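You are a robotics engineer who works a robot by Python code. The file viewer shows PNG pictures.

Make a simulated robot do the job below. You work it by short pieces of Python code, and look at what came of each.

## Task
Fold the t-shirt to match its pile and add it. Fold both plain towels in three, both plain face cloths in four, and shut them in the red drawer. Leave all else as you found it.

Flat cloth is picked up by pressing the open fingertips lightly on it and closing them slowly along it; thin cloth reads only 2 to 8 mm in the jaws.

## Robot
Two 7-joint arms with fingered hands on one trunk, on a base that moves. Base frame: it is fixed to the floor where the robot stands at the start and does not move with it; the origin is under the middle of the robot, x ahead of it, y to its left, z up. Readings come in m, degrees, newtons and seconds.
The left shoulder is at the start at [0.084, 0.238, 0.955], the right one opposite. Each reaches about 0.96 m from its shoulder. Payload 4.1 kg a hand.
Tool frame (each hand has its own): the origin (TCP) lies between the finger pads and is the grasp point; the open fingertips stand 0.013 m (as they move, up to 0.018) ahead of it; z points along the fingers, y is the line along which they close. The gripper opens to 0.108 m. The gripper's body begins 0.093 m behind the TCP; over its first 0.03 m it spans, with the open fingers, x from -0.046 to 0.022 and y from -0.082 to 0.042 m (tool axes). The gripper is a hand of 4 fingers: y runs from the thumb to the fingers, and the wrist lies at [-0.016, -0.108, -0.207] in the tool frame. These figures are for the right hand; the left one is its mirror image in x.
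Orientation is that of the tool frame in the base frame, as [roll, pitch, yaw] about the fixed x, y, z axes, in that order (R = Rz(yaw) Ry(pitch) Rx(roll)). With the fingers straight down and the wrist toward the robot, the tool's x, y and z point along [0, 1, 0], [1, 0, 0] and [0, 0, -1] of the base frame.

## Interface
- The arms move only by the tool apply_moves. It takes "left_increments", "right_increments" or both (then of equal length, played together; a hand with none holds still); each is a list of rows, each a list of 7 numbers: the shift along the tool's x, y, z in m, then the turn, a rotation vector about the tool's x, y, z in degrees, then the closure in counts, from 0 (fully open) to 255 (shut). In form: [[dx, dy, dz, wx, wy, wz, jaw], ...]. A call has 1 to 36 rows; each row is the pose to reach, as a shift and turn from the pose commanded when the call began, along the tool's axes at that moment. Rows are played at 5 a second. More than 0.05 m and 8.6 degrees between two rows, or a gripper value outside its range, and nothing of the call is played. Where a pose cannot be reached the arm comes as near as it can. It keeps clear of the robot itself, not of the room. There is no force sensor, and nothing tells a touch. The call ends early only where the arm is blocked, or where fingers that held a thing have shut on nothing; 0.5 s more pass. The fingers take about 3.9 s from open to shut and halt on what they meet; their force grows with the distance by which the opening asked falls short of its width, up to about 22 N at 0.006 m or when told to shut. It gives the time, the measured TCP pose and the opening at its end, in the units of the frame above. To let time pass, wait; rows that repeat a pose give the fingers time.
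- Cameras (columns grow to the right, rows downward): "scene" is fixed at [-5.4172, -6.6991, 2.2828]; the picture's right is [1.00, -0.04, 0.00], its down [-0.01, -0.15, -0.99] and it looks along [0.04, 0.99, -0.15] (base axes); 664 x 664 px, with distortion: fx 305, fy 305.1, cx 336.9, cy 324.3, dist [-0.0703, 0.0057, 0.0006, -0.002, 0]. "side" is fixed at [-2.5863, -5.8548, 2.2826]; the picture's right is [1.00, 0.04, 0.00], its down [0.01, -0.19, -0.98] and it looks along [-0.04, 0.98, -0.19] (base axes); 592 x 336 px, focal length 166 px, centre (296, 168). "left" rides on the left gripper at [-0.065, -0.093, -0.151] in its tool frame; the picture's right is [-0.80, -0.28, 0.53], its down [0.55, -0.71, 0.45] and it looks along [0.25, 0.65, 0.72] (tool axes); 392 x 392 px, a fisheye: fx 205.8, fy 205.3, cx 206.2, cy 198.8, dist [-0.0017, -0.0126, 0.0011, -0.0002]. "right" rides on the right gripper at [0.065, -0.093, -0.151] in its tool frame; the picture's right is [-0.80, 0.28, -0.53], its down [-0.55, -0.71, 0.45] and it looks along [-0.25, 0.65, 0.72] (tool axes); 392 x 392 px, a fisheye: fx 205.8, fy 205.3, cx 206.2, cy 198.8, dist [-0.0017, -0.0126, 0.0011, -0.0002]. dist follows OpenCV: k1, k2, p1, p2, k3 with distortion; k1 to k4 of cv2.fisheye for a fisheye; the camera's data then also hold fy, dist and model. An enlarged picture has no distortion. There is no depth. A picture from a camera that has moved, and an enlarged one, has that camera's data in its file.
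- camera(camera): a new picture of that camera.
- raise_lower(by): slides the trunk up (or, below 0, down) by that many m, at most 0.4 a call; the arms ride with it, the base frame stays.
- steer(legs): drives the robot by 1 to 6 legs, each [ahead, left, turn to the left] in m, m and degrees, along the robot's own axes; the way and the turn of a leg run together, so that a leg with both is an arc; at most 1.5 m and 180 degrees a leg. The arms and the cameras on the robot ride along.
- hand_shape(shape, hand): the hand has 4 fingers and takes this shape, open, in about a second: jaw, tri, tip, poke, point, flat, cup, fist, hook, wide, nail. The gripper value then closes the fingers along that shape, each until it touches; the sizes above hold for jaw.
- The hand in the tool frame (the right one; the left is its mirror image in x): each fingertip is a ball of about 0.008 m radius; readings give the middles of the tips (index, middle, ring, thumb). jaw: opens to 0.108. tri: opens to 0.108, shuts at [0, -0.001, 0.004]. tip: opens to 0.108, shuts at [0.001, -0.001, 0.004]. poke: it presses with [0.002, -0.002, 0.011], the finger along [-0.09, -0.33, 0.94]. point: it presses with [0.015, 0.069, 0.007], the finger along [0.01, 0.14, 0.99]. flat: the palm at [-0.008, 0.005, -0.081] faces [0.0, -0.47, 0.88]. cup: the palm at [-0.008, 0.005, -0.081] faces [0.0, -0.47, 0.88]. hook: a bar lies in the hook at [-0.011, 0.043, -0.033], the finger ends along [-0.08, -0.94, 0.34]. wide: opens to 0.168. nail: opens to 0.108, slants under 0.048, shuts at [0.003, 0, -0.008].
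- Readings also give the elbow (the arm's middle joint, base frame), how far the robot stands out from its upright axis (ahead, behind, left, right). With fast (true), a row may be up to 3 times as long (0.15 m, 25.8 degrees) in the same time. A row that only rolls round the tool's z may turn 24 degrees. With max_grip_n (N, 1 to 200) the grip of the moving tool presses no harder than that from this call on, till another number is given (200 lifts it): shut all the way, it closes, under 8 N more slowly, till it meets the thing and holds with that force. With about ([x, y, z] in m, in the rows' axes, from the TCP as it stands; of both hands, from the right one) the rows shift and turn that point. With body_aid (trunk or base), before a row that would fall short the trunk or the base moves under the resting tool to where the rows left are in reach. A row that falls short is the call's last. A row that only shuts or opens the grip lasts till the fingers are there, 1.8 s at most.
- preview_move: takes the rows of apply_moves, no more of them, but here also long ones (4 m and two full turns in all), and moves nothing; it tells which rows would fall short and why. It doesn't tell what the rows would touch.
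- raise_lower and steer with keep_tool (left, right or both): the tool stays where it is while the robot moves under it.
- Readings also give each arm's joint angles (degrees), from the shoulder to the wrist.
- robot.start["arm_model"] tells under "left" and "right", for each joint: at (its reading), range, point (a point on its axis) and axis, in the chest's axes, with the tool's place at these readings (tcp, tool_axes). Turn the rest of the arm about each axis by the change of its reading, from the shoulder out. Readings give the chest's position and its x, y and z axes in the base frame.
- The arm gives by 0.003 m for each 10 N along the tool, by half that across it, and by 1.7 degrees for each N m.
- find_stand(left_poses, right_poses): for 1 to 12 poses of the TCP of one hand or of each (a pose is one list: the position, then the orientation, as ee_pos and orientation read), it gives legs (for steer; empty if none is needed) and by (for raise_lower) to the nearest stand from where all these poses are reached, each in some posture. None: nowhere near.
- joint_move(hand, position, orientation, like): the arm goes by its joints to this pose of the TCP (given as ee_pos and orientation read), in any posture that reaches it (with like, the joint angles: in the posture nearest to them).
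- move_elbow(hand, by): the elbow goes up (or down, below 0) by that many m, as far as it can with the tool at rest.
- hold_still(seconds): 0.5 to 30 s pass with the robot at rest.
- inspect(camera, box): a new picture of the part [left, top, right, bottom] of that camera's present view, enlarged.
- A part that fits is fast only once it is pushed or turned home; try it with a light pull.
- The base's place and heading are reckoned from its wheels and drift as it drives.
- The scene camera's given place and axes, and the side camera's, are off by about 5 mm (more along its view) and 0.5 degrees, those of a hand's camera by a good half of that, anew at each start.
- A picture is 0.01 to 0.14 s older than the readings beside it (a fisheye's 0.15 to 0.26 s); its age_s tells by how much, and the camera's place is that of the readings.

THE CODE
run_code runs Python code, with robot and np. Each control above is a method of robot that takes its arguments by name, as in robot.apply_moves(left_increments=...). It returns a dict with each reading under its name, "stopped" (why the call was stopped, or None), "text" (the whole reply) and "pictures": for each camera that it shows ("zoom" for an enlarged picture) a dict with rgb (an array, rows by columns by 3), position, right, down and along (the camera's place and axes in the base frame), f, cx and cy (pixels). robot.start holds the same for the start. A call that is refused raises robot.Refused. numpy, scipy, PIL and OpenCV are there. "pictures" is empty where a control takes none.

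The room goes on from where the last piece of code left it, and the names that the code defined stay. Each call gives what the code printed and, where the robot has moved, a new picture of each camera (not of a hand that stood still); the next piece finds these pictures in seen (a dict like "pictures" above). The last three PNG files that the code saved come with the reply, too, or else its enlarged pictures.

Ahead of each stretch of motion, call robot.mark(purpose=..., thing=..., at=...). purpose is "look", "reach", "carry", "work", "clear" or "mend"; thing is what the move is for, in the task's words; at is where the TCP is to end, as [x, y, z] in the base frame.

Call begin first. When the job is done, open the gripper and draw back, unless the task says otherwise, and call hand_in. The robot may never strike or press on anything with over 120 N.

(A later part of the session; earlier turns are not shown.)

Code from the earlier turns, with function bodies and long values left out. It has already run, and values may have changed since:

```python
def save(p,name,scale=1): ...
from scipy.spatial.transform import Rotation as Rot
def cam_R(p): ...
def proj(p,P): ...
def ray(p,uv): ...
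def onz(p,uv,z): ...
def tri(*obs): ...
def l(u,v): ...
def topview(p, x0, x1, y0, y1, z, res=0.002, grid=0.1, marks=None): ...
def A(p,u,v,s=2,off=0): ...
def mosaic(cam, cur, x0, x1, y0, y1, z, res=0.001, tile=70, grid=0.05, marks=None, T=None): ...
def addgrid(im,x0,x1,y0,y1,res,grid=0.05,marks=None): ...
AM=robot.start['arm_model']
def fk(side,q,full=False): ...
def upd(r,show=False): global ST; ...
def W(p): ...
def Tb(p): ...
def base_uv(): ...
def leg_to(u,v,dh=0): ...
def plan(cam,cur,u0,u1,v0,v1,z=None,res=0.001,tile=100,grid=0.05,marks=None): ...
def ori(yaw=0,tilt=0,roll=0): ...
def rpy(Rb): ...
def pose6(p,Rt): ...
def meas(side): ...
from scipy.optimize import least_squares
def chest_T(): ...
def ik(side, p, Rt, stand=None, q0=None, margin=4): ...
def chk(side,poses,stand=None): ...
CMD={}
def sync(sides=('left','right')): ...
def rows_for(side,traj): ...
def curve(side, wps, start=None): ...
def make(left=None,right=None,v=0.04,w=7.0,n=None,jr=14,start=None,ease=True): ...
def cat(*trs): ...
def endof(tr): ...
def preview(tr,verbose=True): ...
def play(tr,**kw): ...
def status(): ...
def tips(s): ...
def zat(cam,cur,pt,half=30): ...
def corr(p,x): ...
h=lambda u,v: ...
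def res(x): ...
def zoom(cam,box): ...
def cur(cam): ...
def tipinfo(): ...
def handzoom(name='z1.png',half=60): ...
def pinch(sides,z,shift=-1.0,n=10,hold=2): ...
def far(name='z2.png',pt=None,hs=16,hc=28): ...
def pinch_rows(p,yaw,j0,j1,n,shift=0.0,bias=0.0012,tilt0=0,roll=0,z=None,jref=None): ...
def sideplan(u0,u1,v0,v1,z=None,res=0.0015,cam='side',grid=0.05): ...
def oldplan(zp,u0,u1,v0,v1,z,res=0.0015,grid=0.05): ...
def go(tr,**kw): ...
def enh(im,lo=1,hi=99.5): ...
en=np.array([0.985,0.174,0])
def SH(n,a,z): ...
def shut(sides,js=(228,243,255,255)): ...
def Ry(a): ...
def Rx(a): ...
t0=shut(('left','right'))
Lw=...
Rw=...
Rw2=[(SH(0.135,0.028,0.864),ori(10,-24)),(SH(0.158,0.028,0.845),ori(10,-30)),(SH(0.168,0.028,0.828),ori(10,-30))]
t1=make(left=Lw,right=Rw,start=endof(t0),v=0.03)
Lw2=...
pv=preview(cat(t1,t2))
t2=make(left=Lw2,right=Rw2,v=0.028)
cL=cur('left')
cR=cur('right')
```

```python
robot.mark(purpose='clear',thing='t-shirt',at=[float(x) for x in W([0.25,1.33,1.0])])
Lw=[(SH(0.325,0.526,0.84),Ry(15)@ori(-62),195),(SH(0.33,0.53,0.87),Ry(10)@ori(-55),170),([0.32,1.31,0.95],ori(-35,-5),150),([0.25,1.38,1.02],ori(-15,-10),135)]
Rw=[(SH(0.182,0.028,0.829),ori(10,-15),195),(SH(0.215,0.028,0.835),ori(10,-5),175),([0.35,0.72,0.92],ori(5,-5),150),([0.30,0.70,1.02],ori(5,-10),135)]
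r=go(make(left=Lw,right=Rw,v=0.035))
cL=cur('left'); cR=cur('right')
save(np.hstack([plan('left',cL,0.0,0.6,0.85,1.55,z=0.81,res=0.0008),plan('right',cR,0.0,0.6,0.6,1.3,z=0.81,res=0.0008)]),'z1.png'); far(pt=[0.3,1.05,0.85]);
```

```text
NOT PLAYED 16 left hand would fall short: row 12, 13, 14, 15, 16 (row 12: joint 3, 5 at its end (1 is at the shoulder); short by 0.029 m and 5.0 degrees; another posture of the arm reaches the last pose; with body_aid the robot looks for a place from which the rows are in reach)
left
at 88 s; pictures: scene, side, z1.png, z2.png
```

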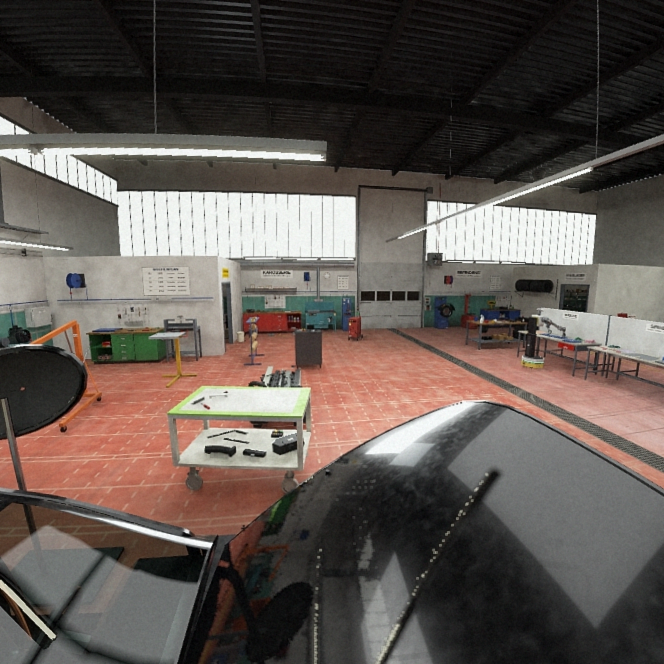

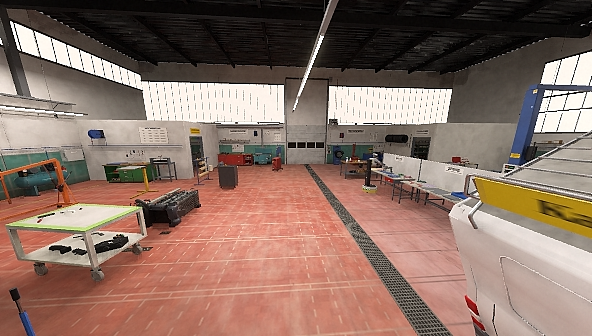

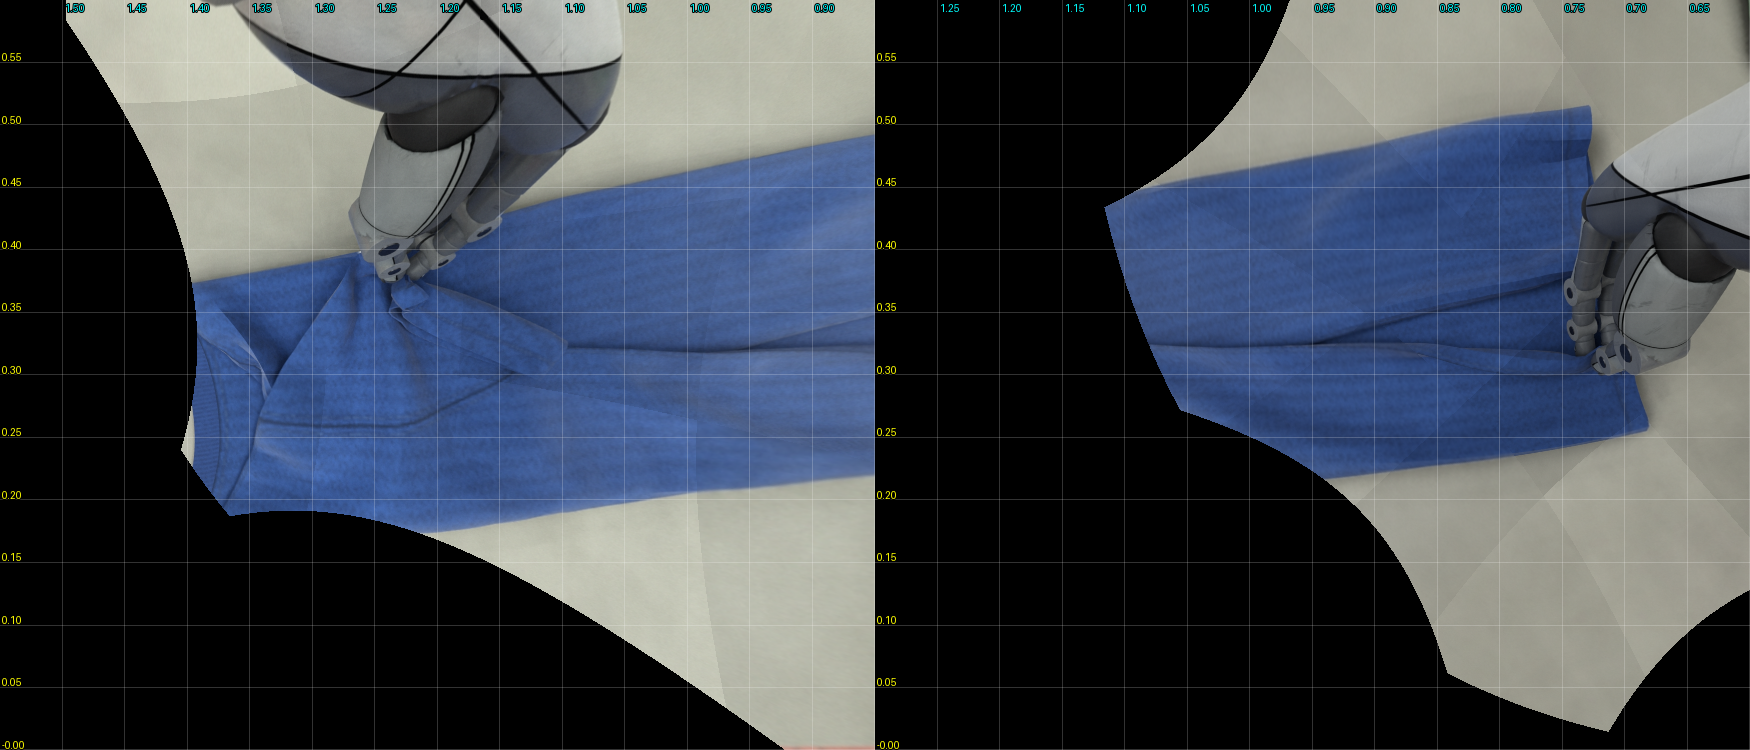

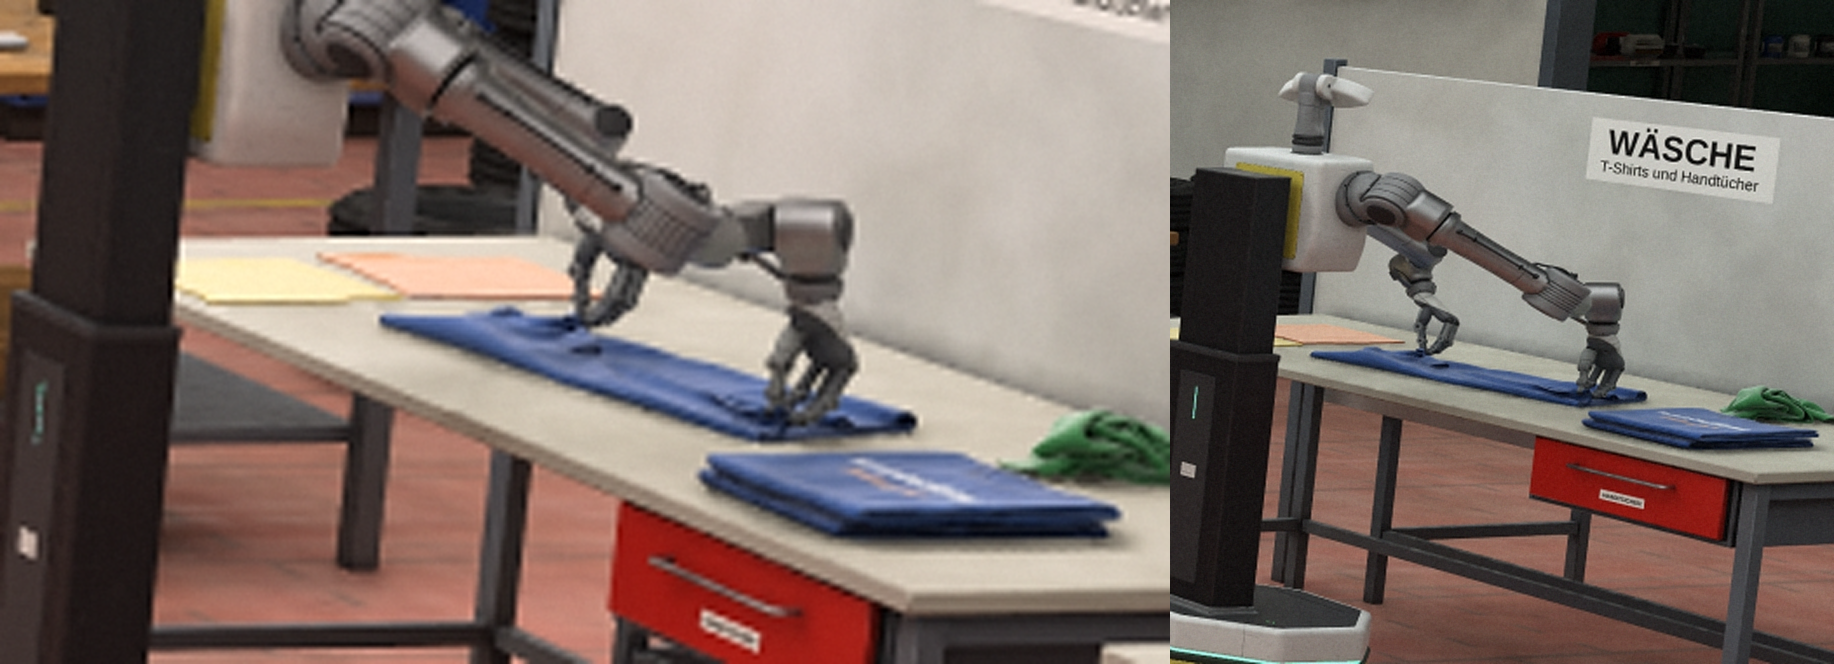

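```python
def segdist(a,b,c,d):
    t=np.linspace(0,1,9)[:,None]; P=a+(b-a)*t; Q=c+(d-c)*t
    return np.linalg.norm(P[:,None]-Q[None],axis=2).min()
QN=np.array([45,52,-45,105,40,-70,45.])
def ik2(side,p,Rt,stand,q0,wn=0.3):
    Rz=Rot.from_euler('z',stand[2],degrees=True).as_matrix(); o=np.array([stand[0],stand[1],stand[3]])+Rz@[0.008,0,-0.002]
    pc=Rz.T@(np.asarray(p)-o); Rc=Rz.T@Rt
    rg=np.array(AM[side]['range']); lo=rg[:,0]+4; hi=rg[:,1]-4; lo[3]=28
    q0=np.clip(q0,lo+.1,hi-.1)
    def f(q):
        a,B=fk(side,q); return np.r_[(a-pc)*10,Rot.from_matrix(B@Rc.T).as_rotvec()*2,(q-q0)*5e-5,(q-QN)*5e-5*wn]
    s=least_squares(f,q0,bounds=(lo,hi),max_nfev=40,x_scale=50); e=f(s.x)
    a,B,pts,_=fk(side,s.x,True); P=np.array([pts[1],pts[3],pts[5],a+B@[0,0,-0.07],a])@Rz.T+o
    return s.x,np.linalg.norm(e[:3])/10+np.linalg.norm(e[3:6])/2*0.1,P
def sim(seq,q=None,verbose=True):
    q={s:np.array(QN) for s in ('left','right')} if q is None else dict(q); worst=0
    for stand,Lp,Rp in seq:
        P={}; txt=''
        for s,x in (('left',Lp),('right',Rp)):
            if x is None: continue
            q[s],e,P[s]=ik2(s,x[0],x[1],stand,q[s]); worst=max(worst,e)
            txt+=' %s e%.3f %s elb%s'%(s[0].upper(),e,np.round(q[s]).astype(int),np.round(P[s][1],2))
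        if len(P)==2: txt+=' d=%.2f'%min(segdist(P['left'][i],P['left'][i+1],P['right'][j],P['right'][j+1]) for i in range(3) for j in range(3))
        if verbose: print(txt)
    return worst,q
def Rn(a,ax): return Rot.from_rotvec(np.array(ax)/np.linalg.norm(ax)*np.radians(a)).as_matrix()
print(Rn(45,en)@[0,0,-1])
def foldseq(h,sA,sB,cz=1.30,roll=45):
    a=(sA[0],sA[1],h,cz); b=(sB[0],sB[1],h,cz)
    return [(a,([0.35,1.385,0.815],ori(10)),([0.165,1.35,0.815],ori(10))),
            (a,([0.365,1.29,0.97],Rn(20,en)@ori(10)),([0.18,1.255,0.97],Rn(20,en)@ori(10))),
            (b,([0.45,0.84,0.97],Rn(25,en)@ori(10)),([0.265,0.805,0.97],Rn(25,en)@ori(10))),
            (b,([0.475,0.745,0.85],Rn(roll,en)@ori(10)),([0.29,0.71,0.85],Rn(roll,en)@ori(10))),
            (b,([0.485,0.76,0.815],ori(10)),([0.28,0.72,0.815],ori(10)))]
for h,sA in [(0,(-0.30,1.15)),(-15,(-0.30,1.22)),(-30,(-0.30,1.30))]:
    print(h,sA); sim(foldseq(h,sA,(sA[0]+0.085,sA[1]-0.45)))
```

```text
[-0.123   0.6963 -0.7071]
0 (-0.3, 1.15)
 L e0.000 [ 29  39 -53  97  12 -69  70] elb[-0.02  1.59  1.04] R e0.000 [ 55   1 -95  91  15 -85 103] elb[0.08 0.98 1.07] d=0.14
 L e0.000 [  49   28  -58  100   16 -107   65] elb[0.09 1.5  1.1 ] R e0.000 [ 52  26 -78 125  16 -83 101] elb[0.1  0.82 1.09] d=0.13
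 L e0.000 [  51   27  -61   98   15 -109   64] elb[0.19 1.04 1.1 ] R e0.000 [ 47  27 -75 125  14 -79 100] elb[0.16 0.36 1.07] d=0.13
 L e0.000 [ 62   1 -88  51  24 -98  68] elb[0.2  0.85 1.11] R e0.000 [ 23  38 -65 111  11 -33  90] elb[0.02 0.26 1.01] d=0.13
 L e0.000 [ 46  22 -69  80  15 -72  84] elb[0.16 1.02 1.06] R e0.000 [ 34  24 -78 109   1 -83  80] elb[0.09 0.36 1.01] d=0.16
-15 (-0.3, 1.22)
 L e0.000 [ 20  50 -52 107   9 -74  86] elb[0.04 1.65 1.06] R e0.000 [ 53  -3 -97  91  12 -80  92] elb[0.02 0.98 1.06] d=0.15
 L e0.000 [  50   43  -64  111   27 -111   84] elb[0.18 1.54 1.14] R e0.000 [ 53  21 -77 122  21 -76  89] elb[0.01 0.83 1.09] d=0.15
 L e0.000 [  58   44  -73  110   33 -111   88] elb[0.28 1.08 1.18] R e0.000 [ 49  22 -75 122  21 -72  87] elb[0.08 0.37 1.07] d=0.15
 L e0.000 [  63   14  -90   63   34 -105   80] elb[0.26 0.89 1.13] R e0.000 [ 33  34 -71 106  31 -29  72] elb[-0.03  0.3   1.03] d=0.14
 L e0.000 [ 45  35 -73  90  17 -77  99] elb[0.24 1.06 1.09] R e0.000 [ 40  20 -83 106   6 -74  73] elb[0.03 0.38 1.02] d=0.16
-30 (-0.3, 1.3)
 L e0.000 [ 14  60 -53 114   9 -78 102] elb[0.13 1.69 1.1 ] R e0.000 [ 44  -5 -91  90   7 -75  71] elb[-0.09  1.01  1.02] d=0.15
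 L e0.000 [  53   56  -71  118   39 -111  102] elb[0.25 1.56 1.2 ] R e0.000 [ 48  13 -70 116  29 -73  66] elb[-0.1   0.89  1.05] d=0.15
 L e0.000 [  60   56  -79  116   44 -111  104] elb[0.35 1.09 1.23] R e0.000 [ 45  14 -67 116  31 -70  65] elb[-0.03  0.43  1.04] d=0.15
 L e0.000 [  63   24  -92   69   45 -108   89] elb[0.31 0.9  1.15] R e0.000 [ 34  21 -58  96  62 -42  33] elb[-0.11  0.41  1.01] d=0.15
 L e0.000 [ 43  45 -74  96  21 -81 111] elb[0.31 1.08 1.11] R e0.000 [ 35  12 -73  99   9 -69  48] elb[-0.08  0.46  0.99] d=0.16
at 88 s; pictures: none, as the robot has not moved
```

```python
def okpv(tr):
    N=len(next(iter(tr.values()))); idx=np.unique(np.round(np.linspace(0,N-1,min(N,36))).astype(int))
    t=robot.preview_move(**{s+'_increments':rows_for(s,[x[i] for i in idx]) for s,x in tr.items()})['text']
    return 'every row' in t, t.split('fingertips')[0][:260]
cands={
'a':[(SH(0.325,0.526,0.84),Ry(15)@ori(-62),195),(SH(0.33,0.53,0.87),Ry(12)@ori(-45),170),([0.39,1.25,0.93],ori(-15,-15),150),([0.34,1.27,0.99],ori(15,-12),150)],
'b':[(SH(0.325,0.526,0.84),Ry(15)@ori(-62),195),(SH(0.33,0.53,0.87),Ry(12)@ori(-45),170),([0.40,1.22,0.93],ori(-15,-20),150),([0.36,1.22,0.99],ori(15,-20),150)],
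'c':[(SH(0.325,0.526,0.84),Ry(15)@ori(-62),195),(SH(0.33,0.53,0.87),Ry(12)@ori(-60),170),([0.37,1.25,0.93],Ry(12)@ori(-55),150),([0.35,1.26,0.98],Ry(12)@ori(-50),150)]}
Rw=[(SH(0.182,0.028,0.829),ori(10,-15),195),(SH(0.215,0.028,0.835),ori(10,-5),175),([0.33,0.76,0.92],ori(15,-5),150),([0.24,0.88,0.99],ori(20,-5),150)]
for k,Lw in cands.items():
    tr=make(left=Lw,right=Rw,v=0.035); o,t=okpv(tr); print(k,t)
    if o: r=play(tr); break
cL=cur('left'); cR=cur('right')
save(np.hstack([plan('left',cL,0.0,0.6,0.85,1.55,z=0.81,res=0.0008),plan('right',cR,0.0,0.6,0.6,1.3,z=0.81,res=0.0008)]),'z1.png'); far(pt=[0.3,1.05,0.85]);
```

```text
a every row is in reach
left 
left t=94 [0.3393 1.2701 0.9911] err [-0.0007  0.0001  0.0011] 0.4deg gap 0.0434 q [  87.   68. -109.  116.   55.  -55.   99.] elb [0.07 1.5  1.38]
right t=94 [0.2389 0.8804 0.991 ] err [-0.0011  0.0004  0.001 ] 0.3deg gap 0.0439 q [ 42.  43. -53. 130.  35. -88.  56.] elb [0.01 0.54 1.11]
at 94 s; pictures: scene, right, left, side, z1.png, z2.png
```

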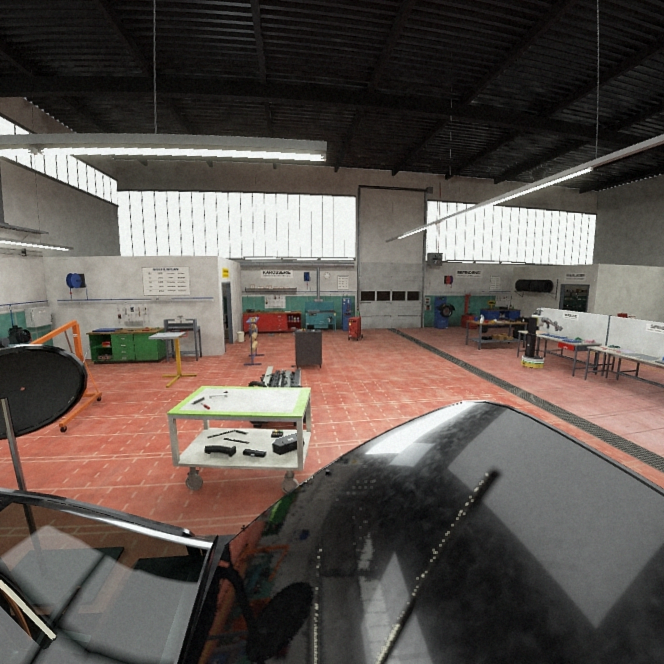

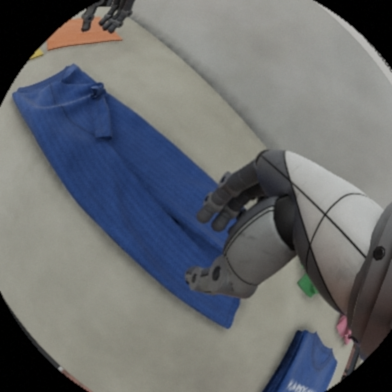

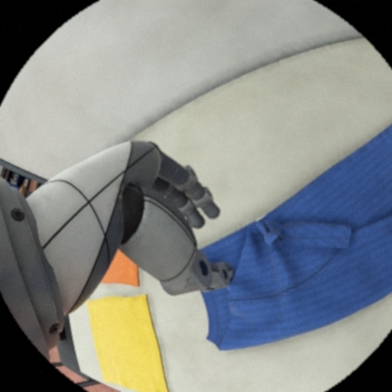

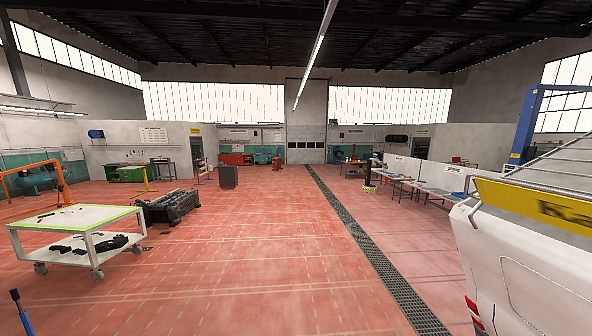

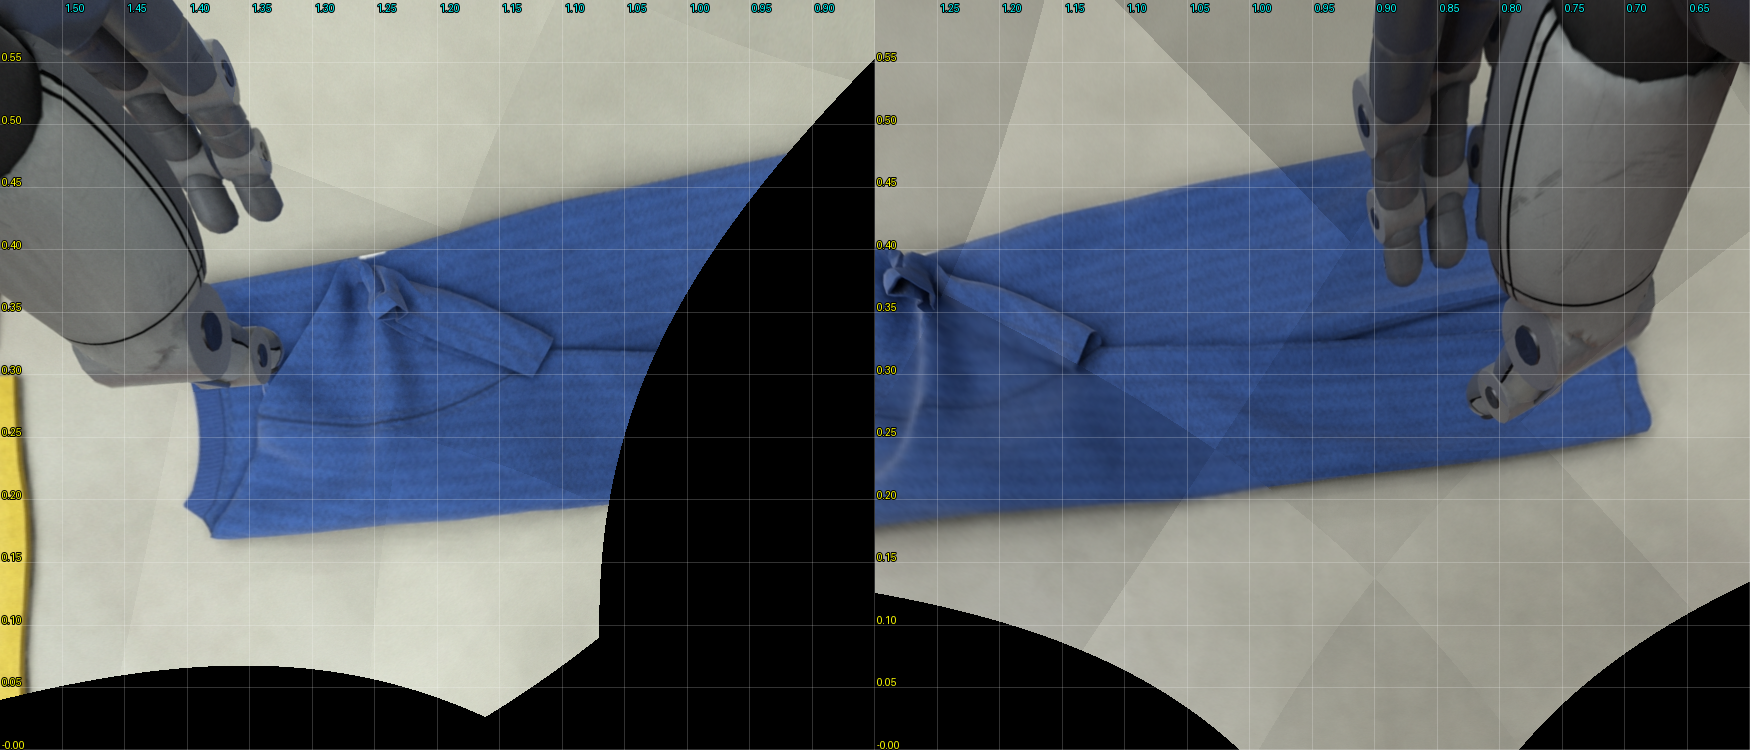

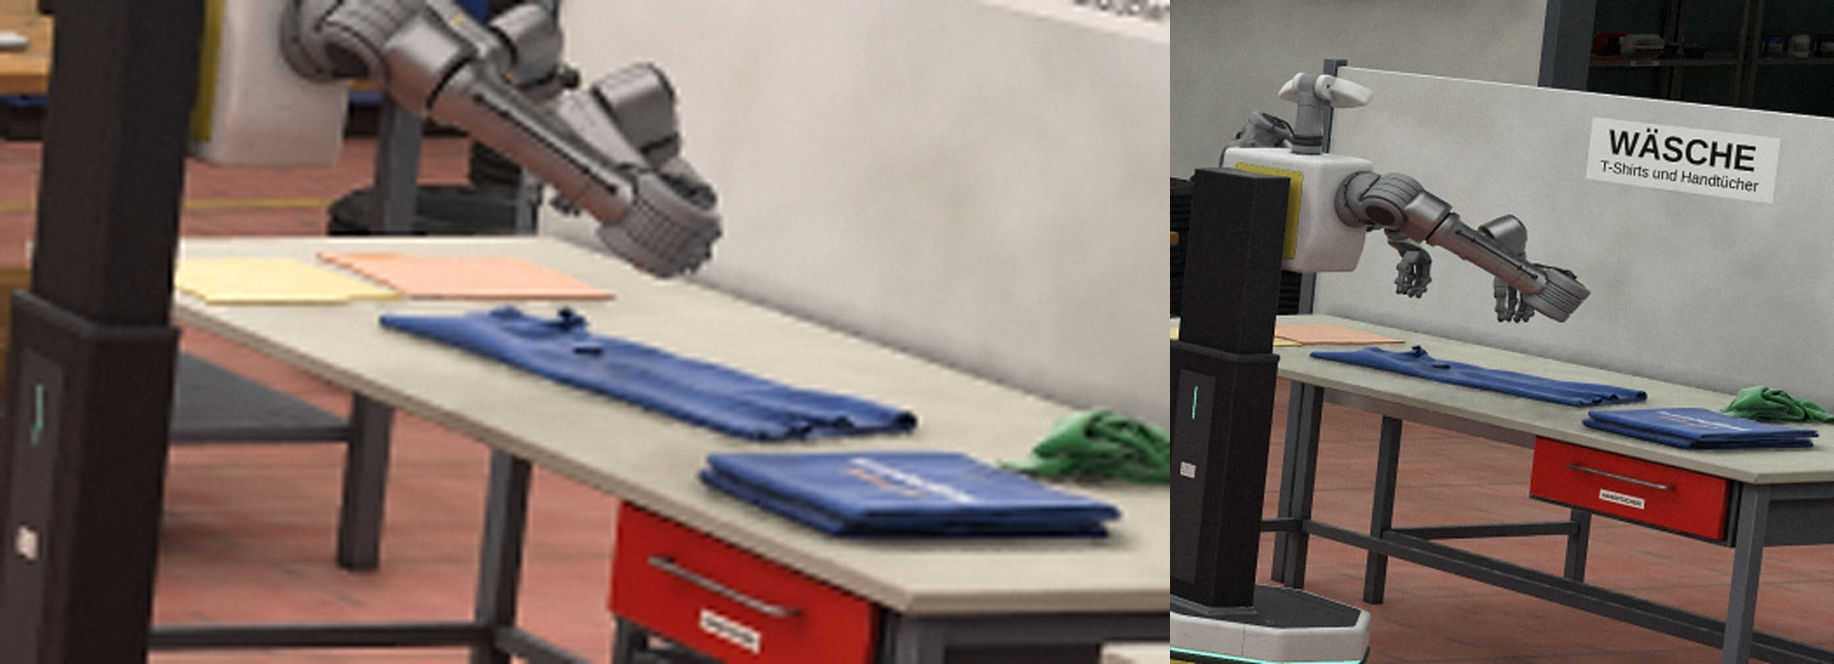

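```python
robot.mark(purpose='work',thing='t-shirt',at=[float(x) for x in W([0.296,1.322,0.817])])
Lw=[([0.30,1.315,0.89],ori(7,0),160),([0.296,1.322,0.84],ori(7,1))]
Rw=[([0.30,1.04,0.90],ori(9,0),165),([0.321,1.06,0.84],ori(9,1))]
r=go(make(left=Lw,right=Rw,v=0.04))
if r:
    cL=cur('left'); cR=cur('right')
    save(np.hstack([plan('left',cL,0.12,0.5,1.12,1.5,z=0.812,res=0.0005,marks=tips('left')),plan('right',cR,0.12,0.5,0.95,1.42,z=0.812,res=0.0005,marks=tips('right'))]),'z1.png')
```

```text
left t=97 [0.2955 1.3222 0.8404] err [-0.0005  0.0002  0.0004] 0.3deg gap 0.0411 q [  61.   69. -110.  110.    7.  -48.  116.] elb [0.03 1.54 1.26]
right t=97 [0.321  1.0597 0.8403] err [ 0.     -0.0003  0.0003] 0.2deg gap 0.0364 q [ 45.  14. -69.  88.  10. -74.  71.] elb [0.05 0.73 1.04]
Traceback (most recent call last):
  File "code54", line 8, in <module>
    save(np.hstack([plan('left',cL,0.12,0.5,1.12,1.5,z=0.812,res=0.0005,marks=tips('left')),plan('right',cR,0.12,0.5,0.95,1.42,z=0.812,res=0.0005,marks=tips('right'))]),'z1.png')
                    ~~~~^^^^^^^^^^^^^^^^^^^^^^^^^^^^^^^^^^^^^^^^^^^^^^^^^^^^^^^^^^^^^^^^^^^
  File "code12", line 5, in plan
    return mosaic(cam,cur,u0,u1,v0,v1,ZT if z is None else z,res=res,tile=tile,grid=grid,marks=marks,T=W)
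  File "code7", line 41, in mosaic
    return addgrid(im,x0,x1,y0,y1,res,grid,marks) if grid else im
           ~~~~~~~^^^^^^^^^^^^^^^^^^^^^^^^^^^^^^^
  File "code7", line 48, in addgrid
    for m in (marks or []):
              ^^^^^^^^^^^
ValueError: The truth value of an array with more than one element is ambiguous. Use a.any() or a.all()
at 97 s; pictures: scene, right, left, side, 672_zoom.png, 673_zoom.png, 674_zoom.png
```

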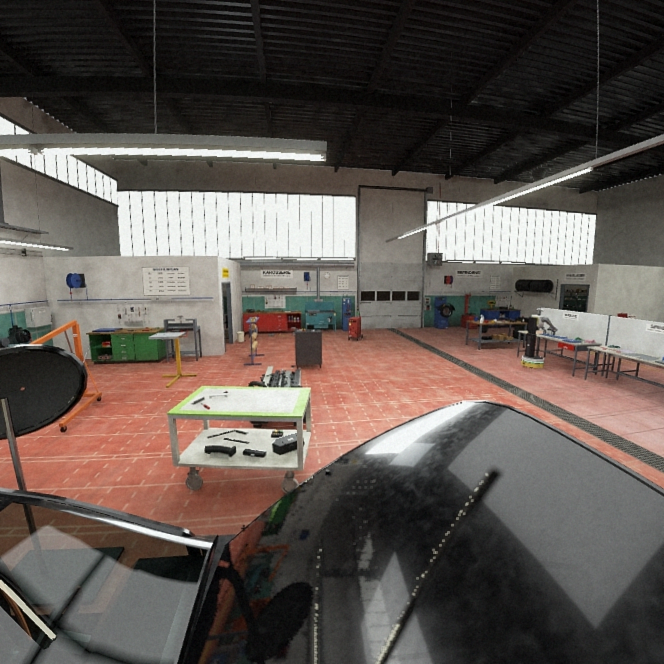

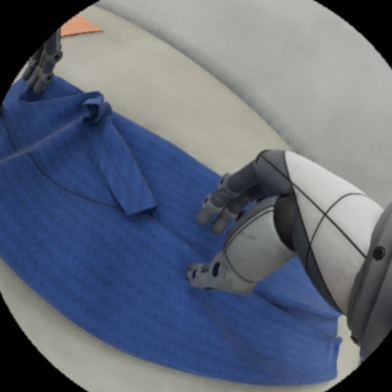

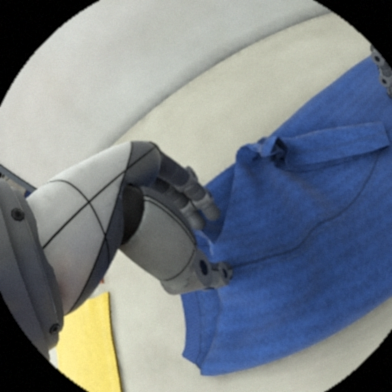

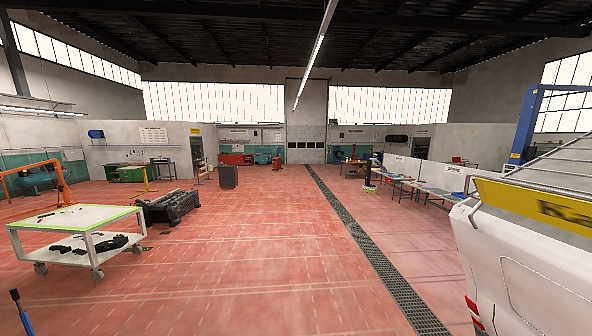

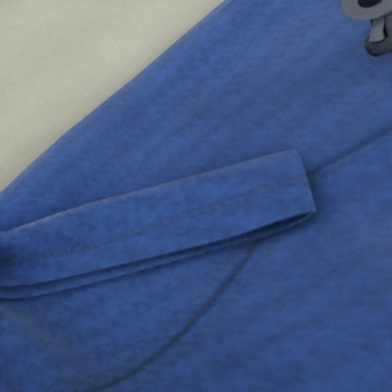

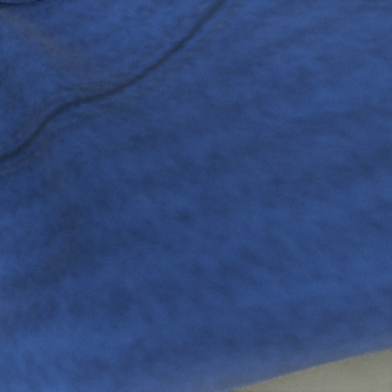

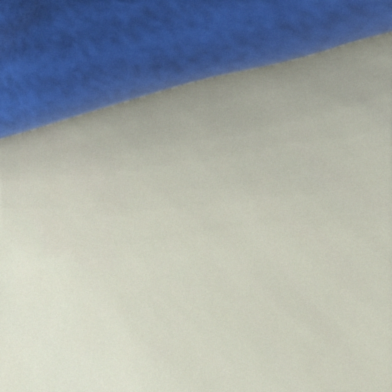

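```python
save(np.hstack([plan('left',cL,0.12,0.5,1.12,1.5,z=0.812,res=0.0005,marks=list(tips('left'))),plan('right',cR,0.12,0.5,0.95,1.42,z=0.812,res=0.0005,marks=list(tips('right')))]),'z1.png')
```

```text
at 97 s; pictures: z1.png
```

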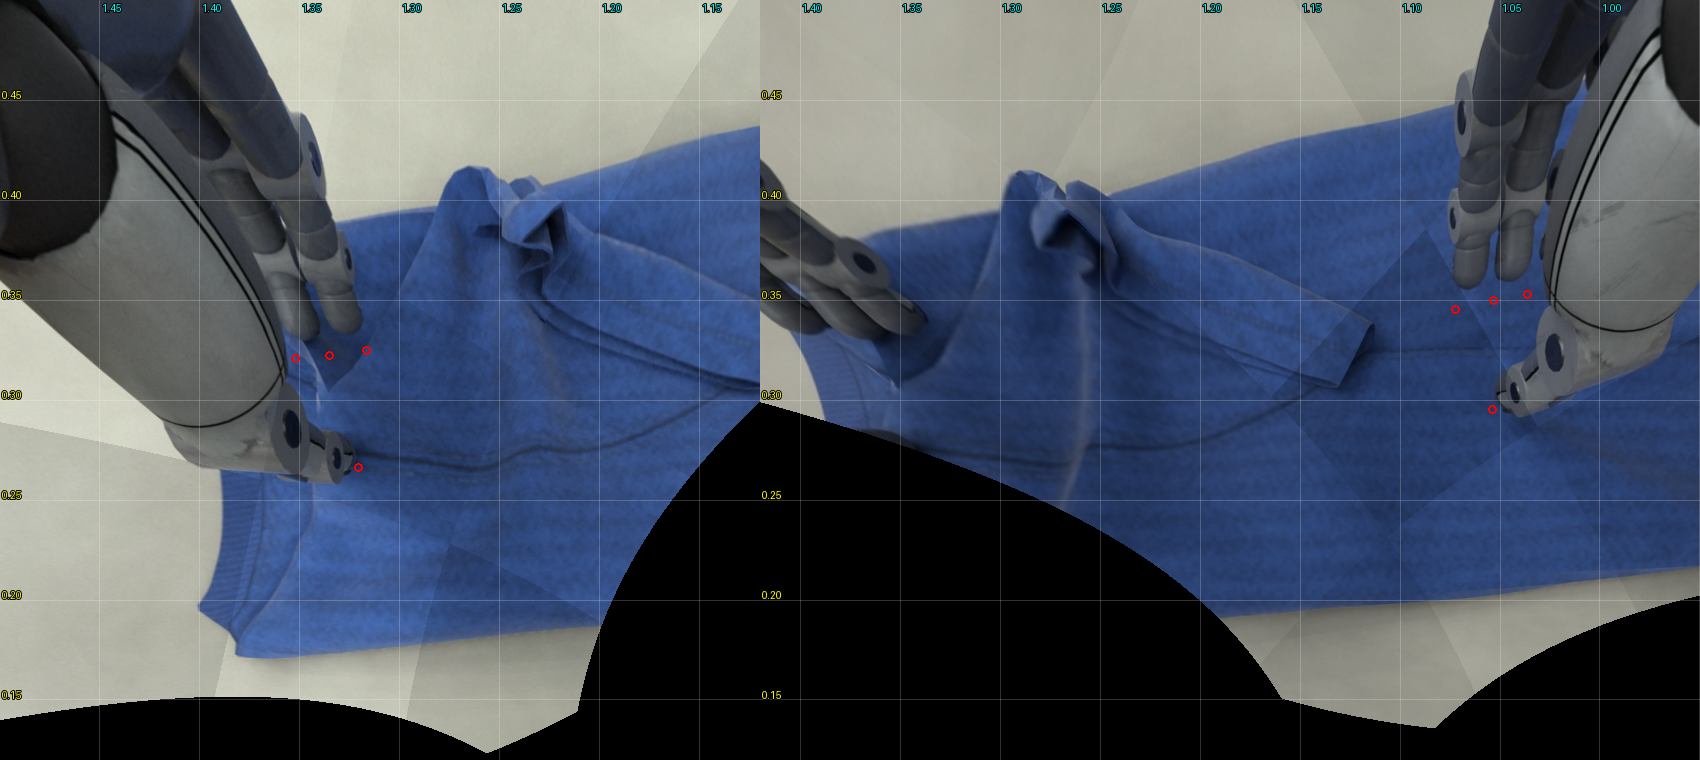

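```python
t1=make(left=[([0.296,1.324,0.8165],ori(7,0.8))],right=[([0.321,1.06,0.816],ori(9,0.8))],v=0.012)
t2=make(left=[(None,None,0)],right=[(None,None,40)],start=endof(t1),jr=13,ease=False)
r=go(cat(t1,t2)); tipinfo()
cL=cur('left'); cR=cur('right')
save(np.hstack([plan('left',cL,0.1,0.5,1.12,1.5,z=0.812,res=0.0005,marks=list(tips('left'))),plan('right',cR,0.1,0.5,0.95,1.42,z=0.812,res=0.0005,marks=list(tips('right')))]),'z1.png')
```

```text
left t=102 [0.2955 1.3242 0.8169] err [-0.0005  0.0002  0.0004] 0.2deg gap 0.104 q [  58.   67. -108.  107.    5.  -46.  117.] elb [0.03 1.54 1.24]
right t=102 [0.3212 1.0597 0.817 ] err [ 0.0002 -0.0003  0.001 ] 0.2deg gap 0.0889 q [ 43.  13. -70.  85.   9. -71.  71.] elb [0.04 0.73 1.03]
left tips z [0.8061 0.8061 0.8096 0.8058] tool [ 0.0608  0.0037  0.0619  0.0036  0.0619  0.0001 -0.0608  0.0022]
right tips z [0.8052 0.8064 0.8098 0.8067] tool [ 0.0526  0.0046  0.0531  0.0034  0.0541  0.0001 -0.053   0.0015]
at 102 s; pictures: scene, right, left, side, z1.png
```

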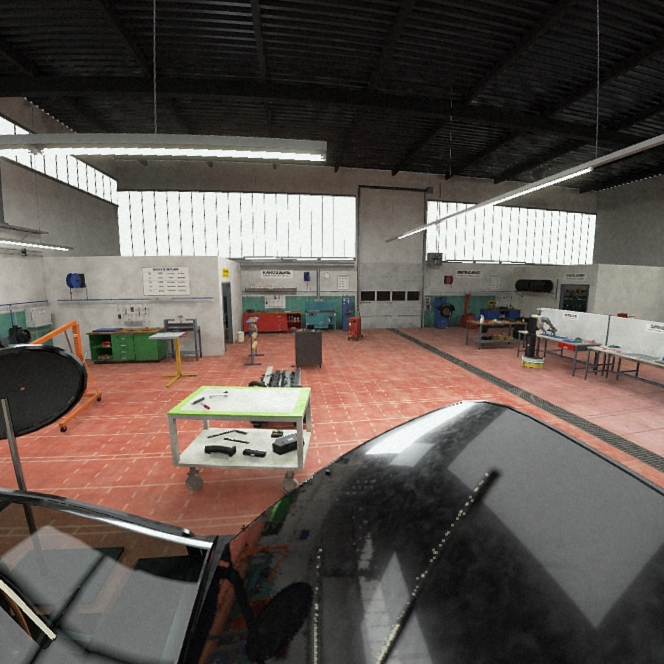

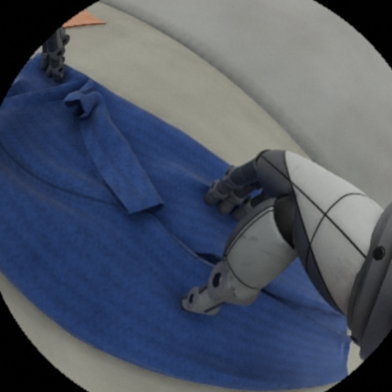

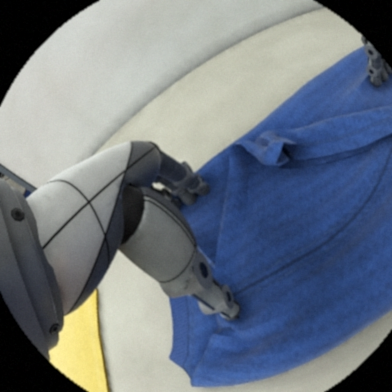

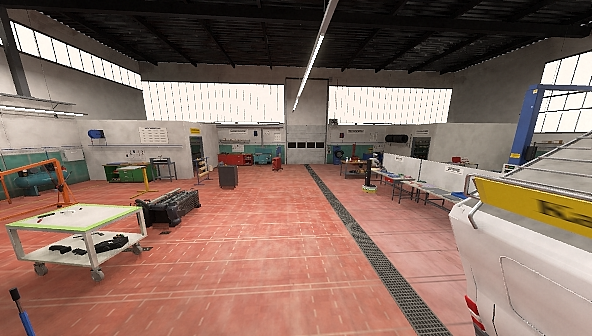

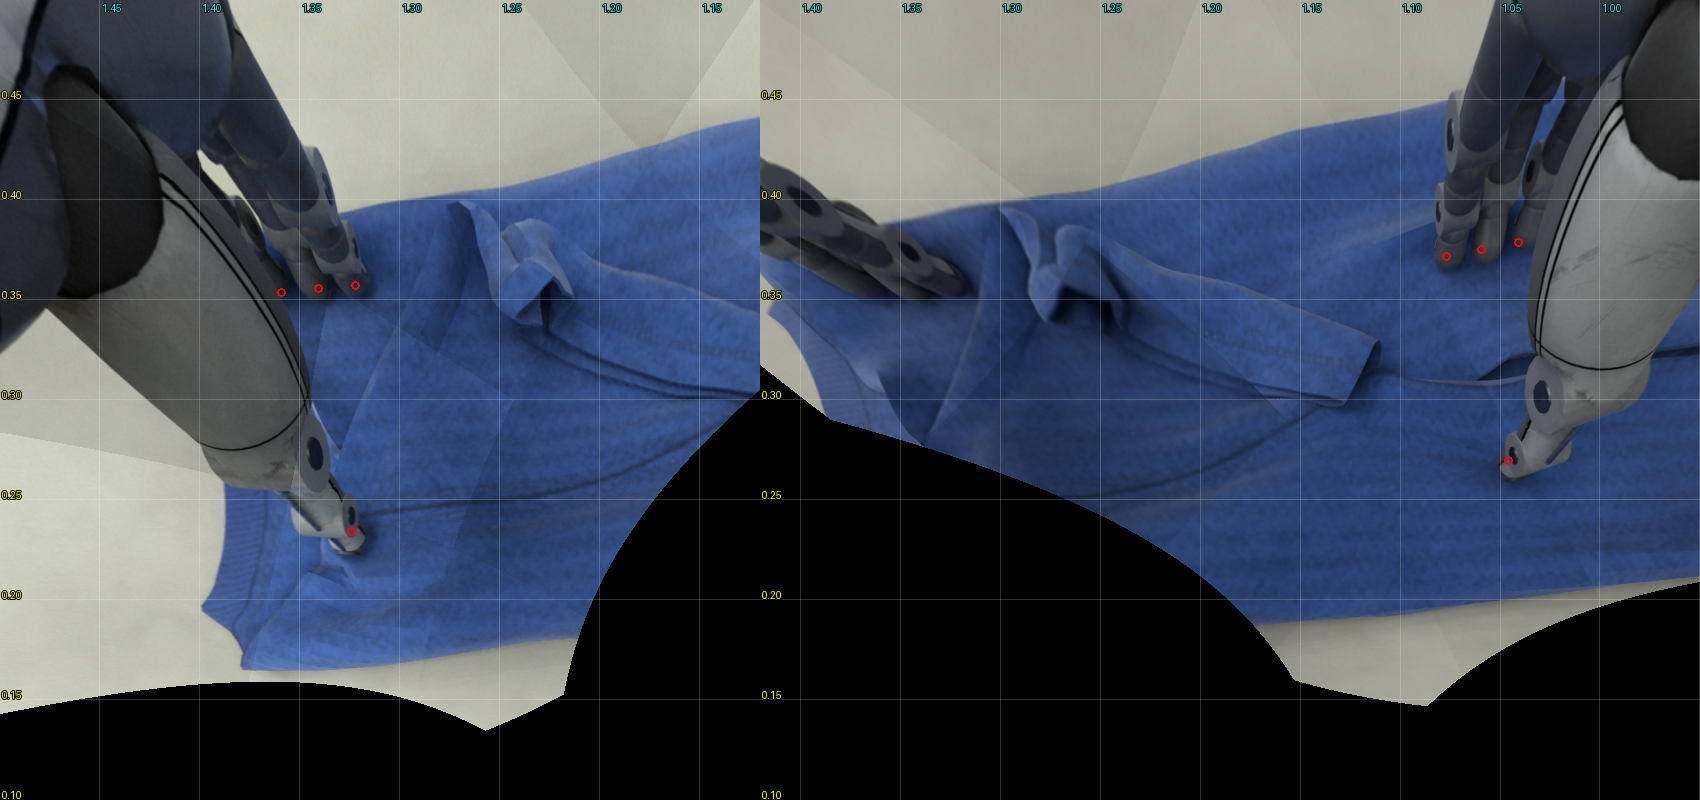

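```python
robot.mark(purpose='reach',thing='t-shirt',at=[float(x) for x in W([0.36,1.38,0.815])])
r=go(make(left=[([0.296,1.324,0.85],),([0.31,1.32,0.93],ori(20,-5),150)],right=[([0.321,1.06,0.85],),([0.15,1.15,0.93],ori(20,-5),150)],v=0.04,jr=16))
if r:
    r=upd(robot.steer(legs=[leg_to(-0.30,1.22,-15)])); sync(); status(); print(base_uv())
    cL=cur('left'); cR=cur('right')
    save(np.hstack([plan('left',cL,0.05,0.55,1.05,1.55,z=0.808,res=0.0006),plan('right',cR,0.05,0.55,1.05,1.55,z=0.808,res=0.0006)]),'z1.png')
```

```text
left t=105 [0.31   1.3203 0.9299] err [ 0.      0.0003 -0.0001] 0.1deg gap 0.0447 q [  75.   72. -110.  119.   33.  -57.  113.] elb [0.04 1.53 1.33]
right t=105 [0.1503 1.1503 0.9305] err [0.0003 0.0003 0.0005] 0.2deg gap 0.0447 q [ 48.   7. -75. 112.  17. -99.  75.] elb [0.05 0.78 1.04]
left t=107 [0.3723 1.3735 0.9305] err [0. 0. 0.] 0.0deg gap 0.045 q [  75.   72. -110.  119.   33.  -57.  113.] elb [0.16 1.64 1.33]
right t=107 [0.1781 1.245  0.9307] err [0. 0. 0.] 0.0deg gap 0.0455 q [ 48.   7. -75. 112.  17. -99.  75.] elb [-0.    0.91  1.04]
(np.float64(-0.2958357478087124), np.float64(1.210995503839077), np.float64(-15.5))
at 107 s; pictures: scene, right, left, side, z1.png
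```

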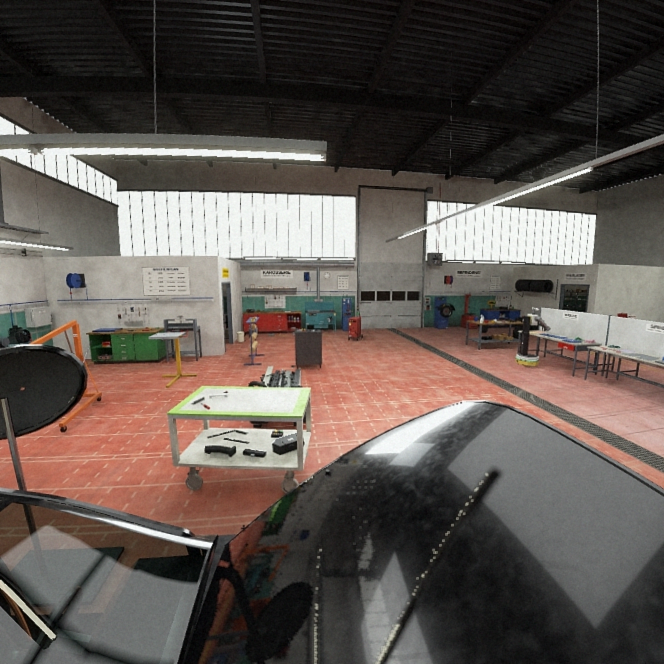

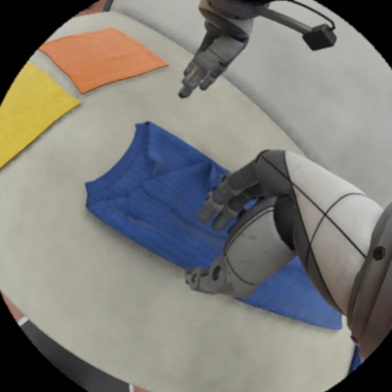

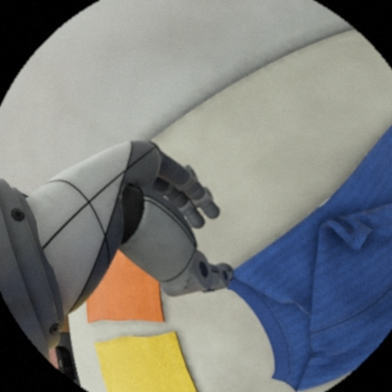

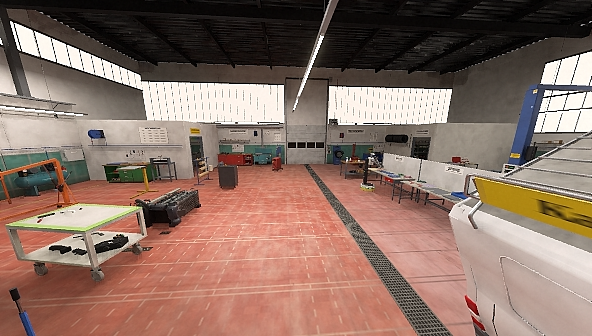

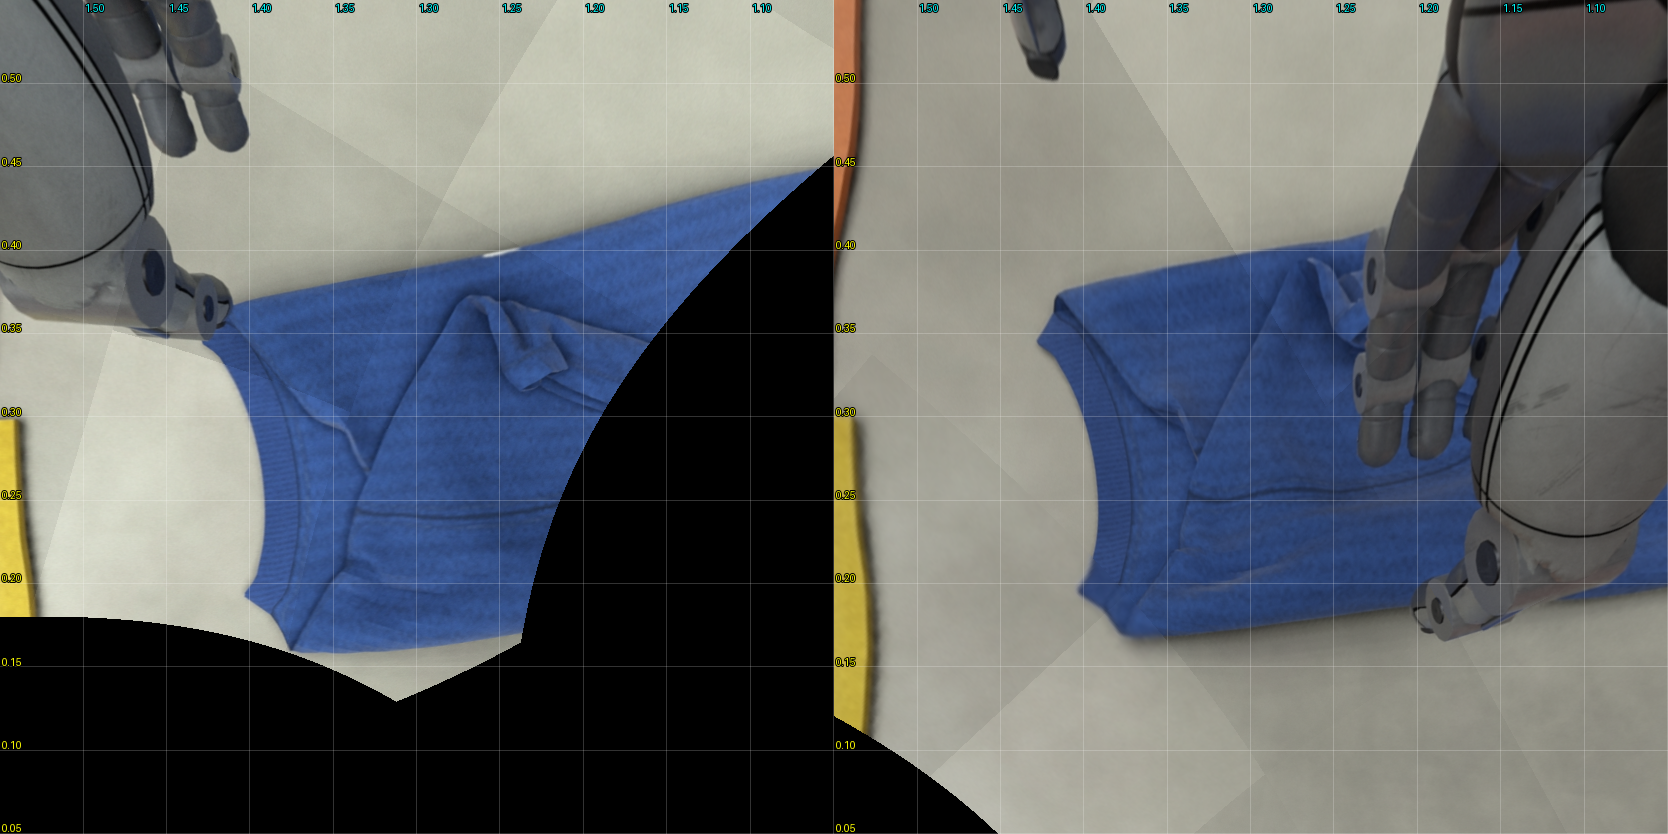

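```python
pl=np.array([0.356,1.386,0.8125]); pr=np.array([0.181,1.354,0.8122])
t1=make(left=[([0.365,1.385,0.87],ori(10,0),168),(pl+[0,0,0.02],ori(10,1.6)),(pl,)],right=[([0.18,1.33,0.875],ori(8,0),168),(pr+[0,0,0.02],ori(8,1.6)),(pr,)],v=0.028)
t2={'left':pinch_rows(pl,10,168,212,7,shift=-0.4,bias=0.0016),'right':pinch_rows(pr,8,168,212,7,shift=0.4,bias=0.0016)}
r=go(cat(t1,t2))
if r: tipinfo(); handzoom(half=55)
```

```text
left t=111 [0.3529 1.3852 0.814 ] err [ 0.0006 -0.0001  0.0015] 0.3deg gap 0.0148 q [  58.   64. -109.  109.   10.  -62.  129.] elb [0.16 1.63 1.23]
right t=111 [0.1846 1.3549 0.8133] err [-0.0001  0.0004  0.0011] 0.1deg gap 0.0156 q [ 54.  -5. -98.  86.  10. -78.  95.] elb [0.02 0.99 1.06]
left tips z [0.8027 0.8018 0.8063 0.805 ] tool [ 0.0122  0.0039  0.0144  0.0048  0.009   0.     -0.0103  0.0005]
right tips z [0.803  0.8031 0.8052 0.8052] tool [ 0.0131  0.0029  0.0151  0.0029  0.0141  0.0007 -0.0053 -0.0001]
at 111 s; pictures: scene, right, left, side, z1.png
```

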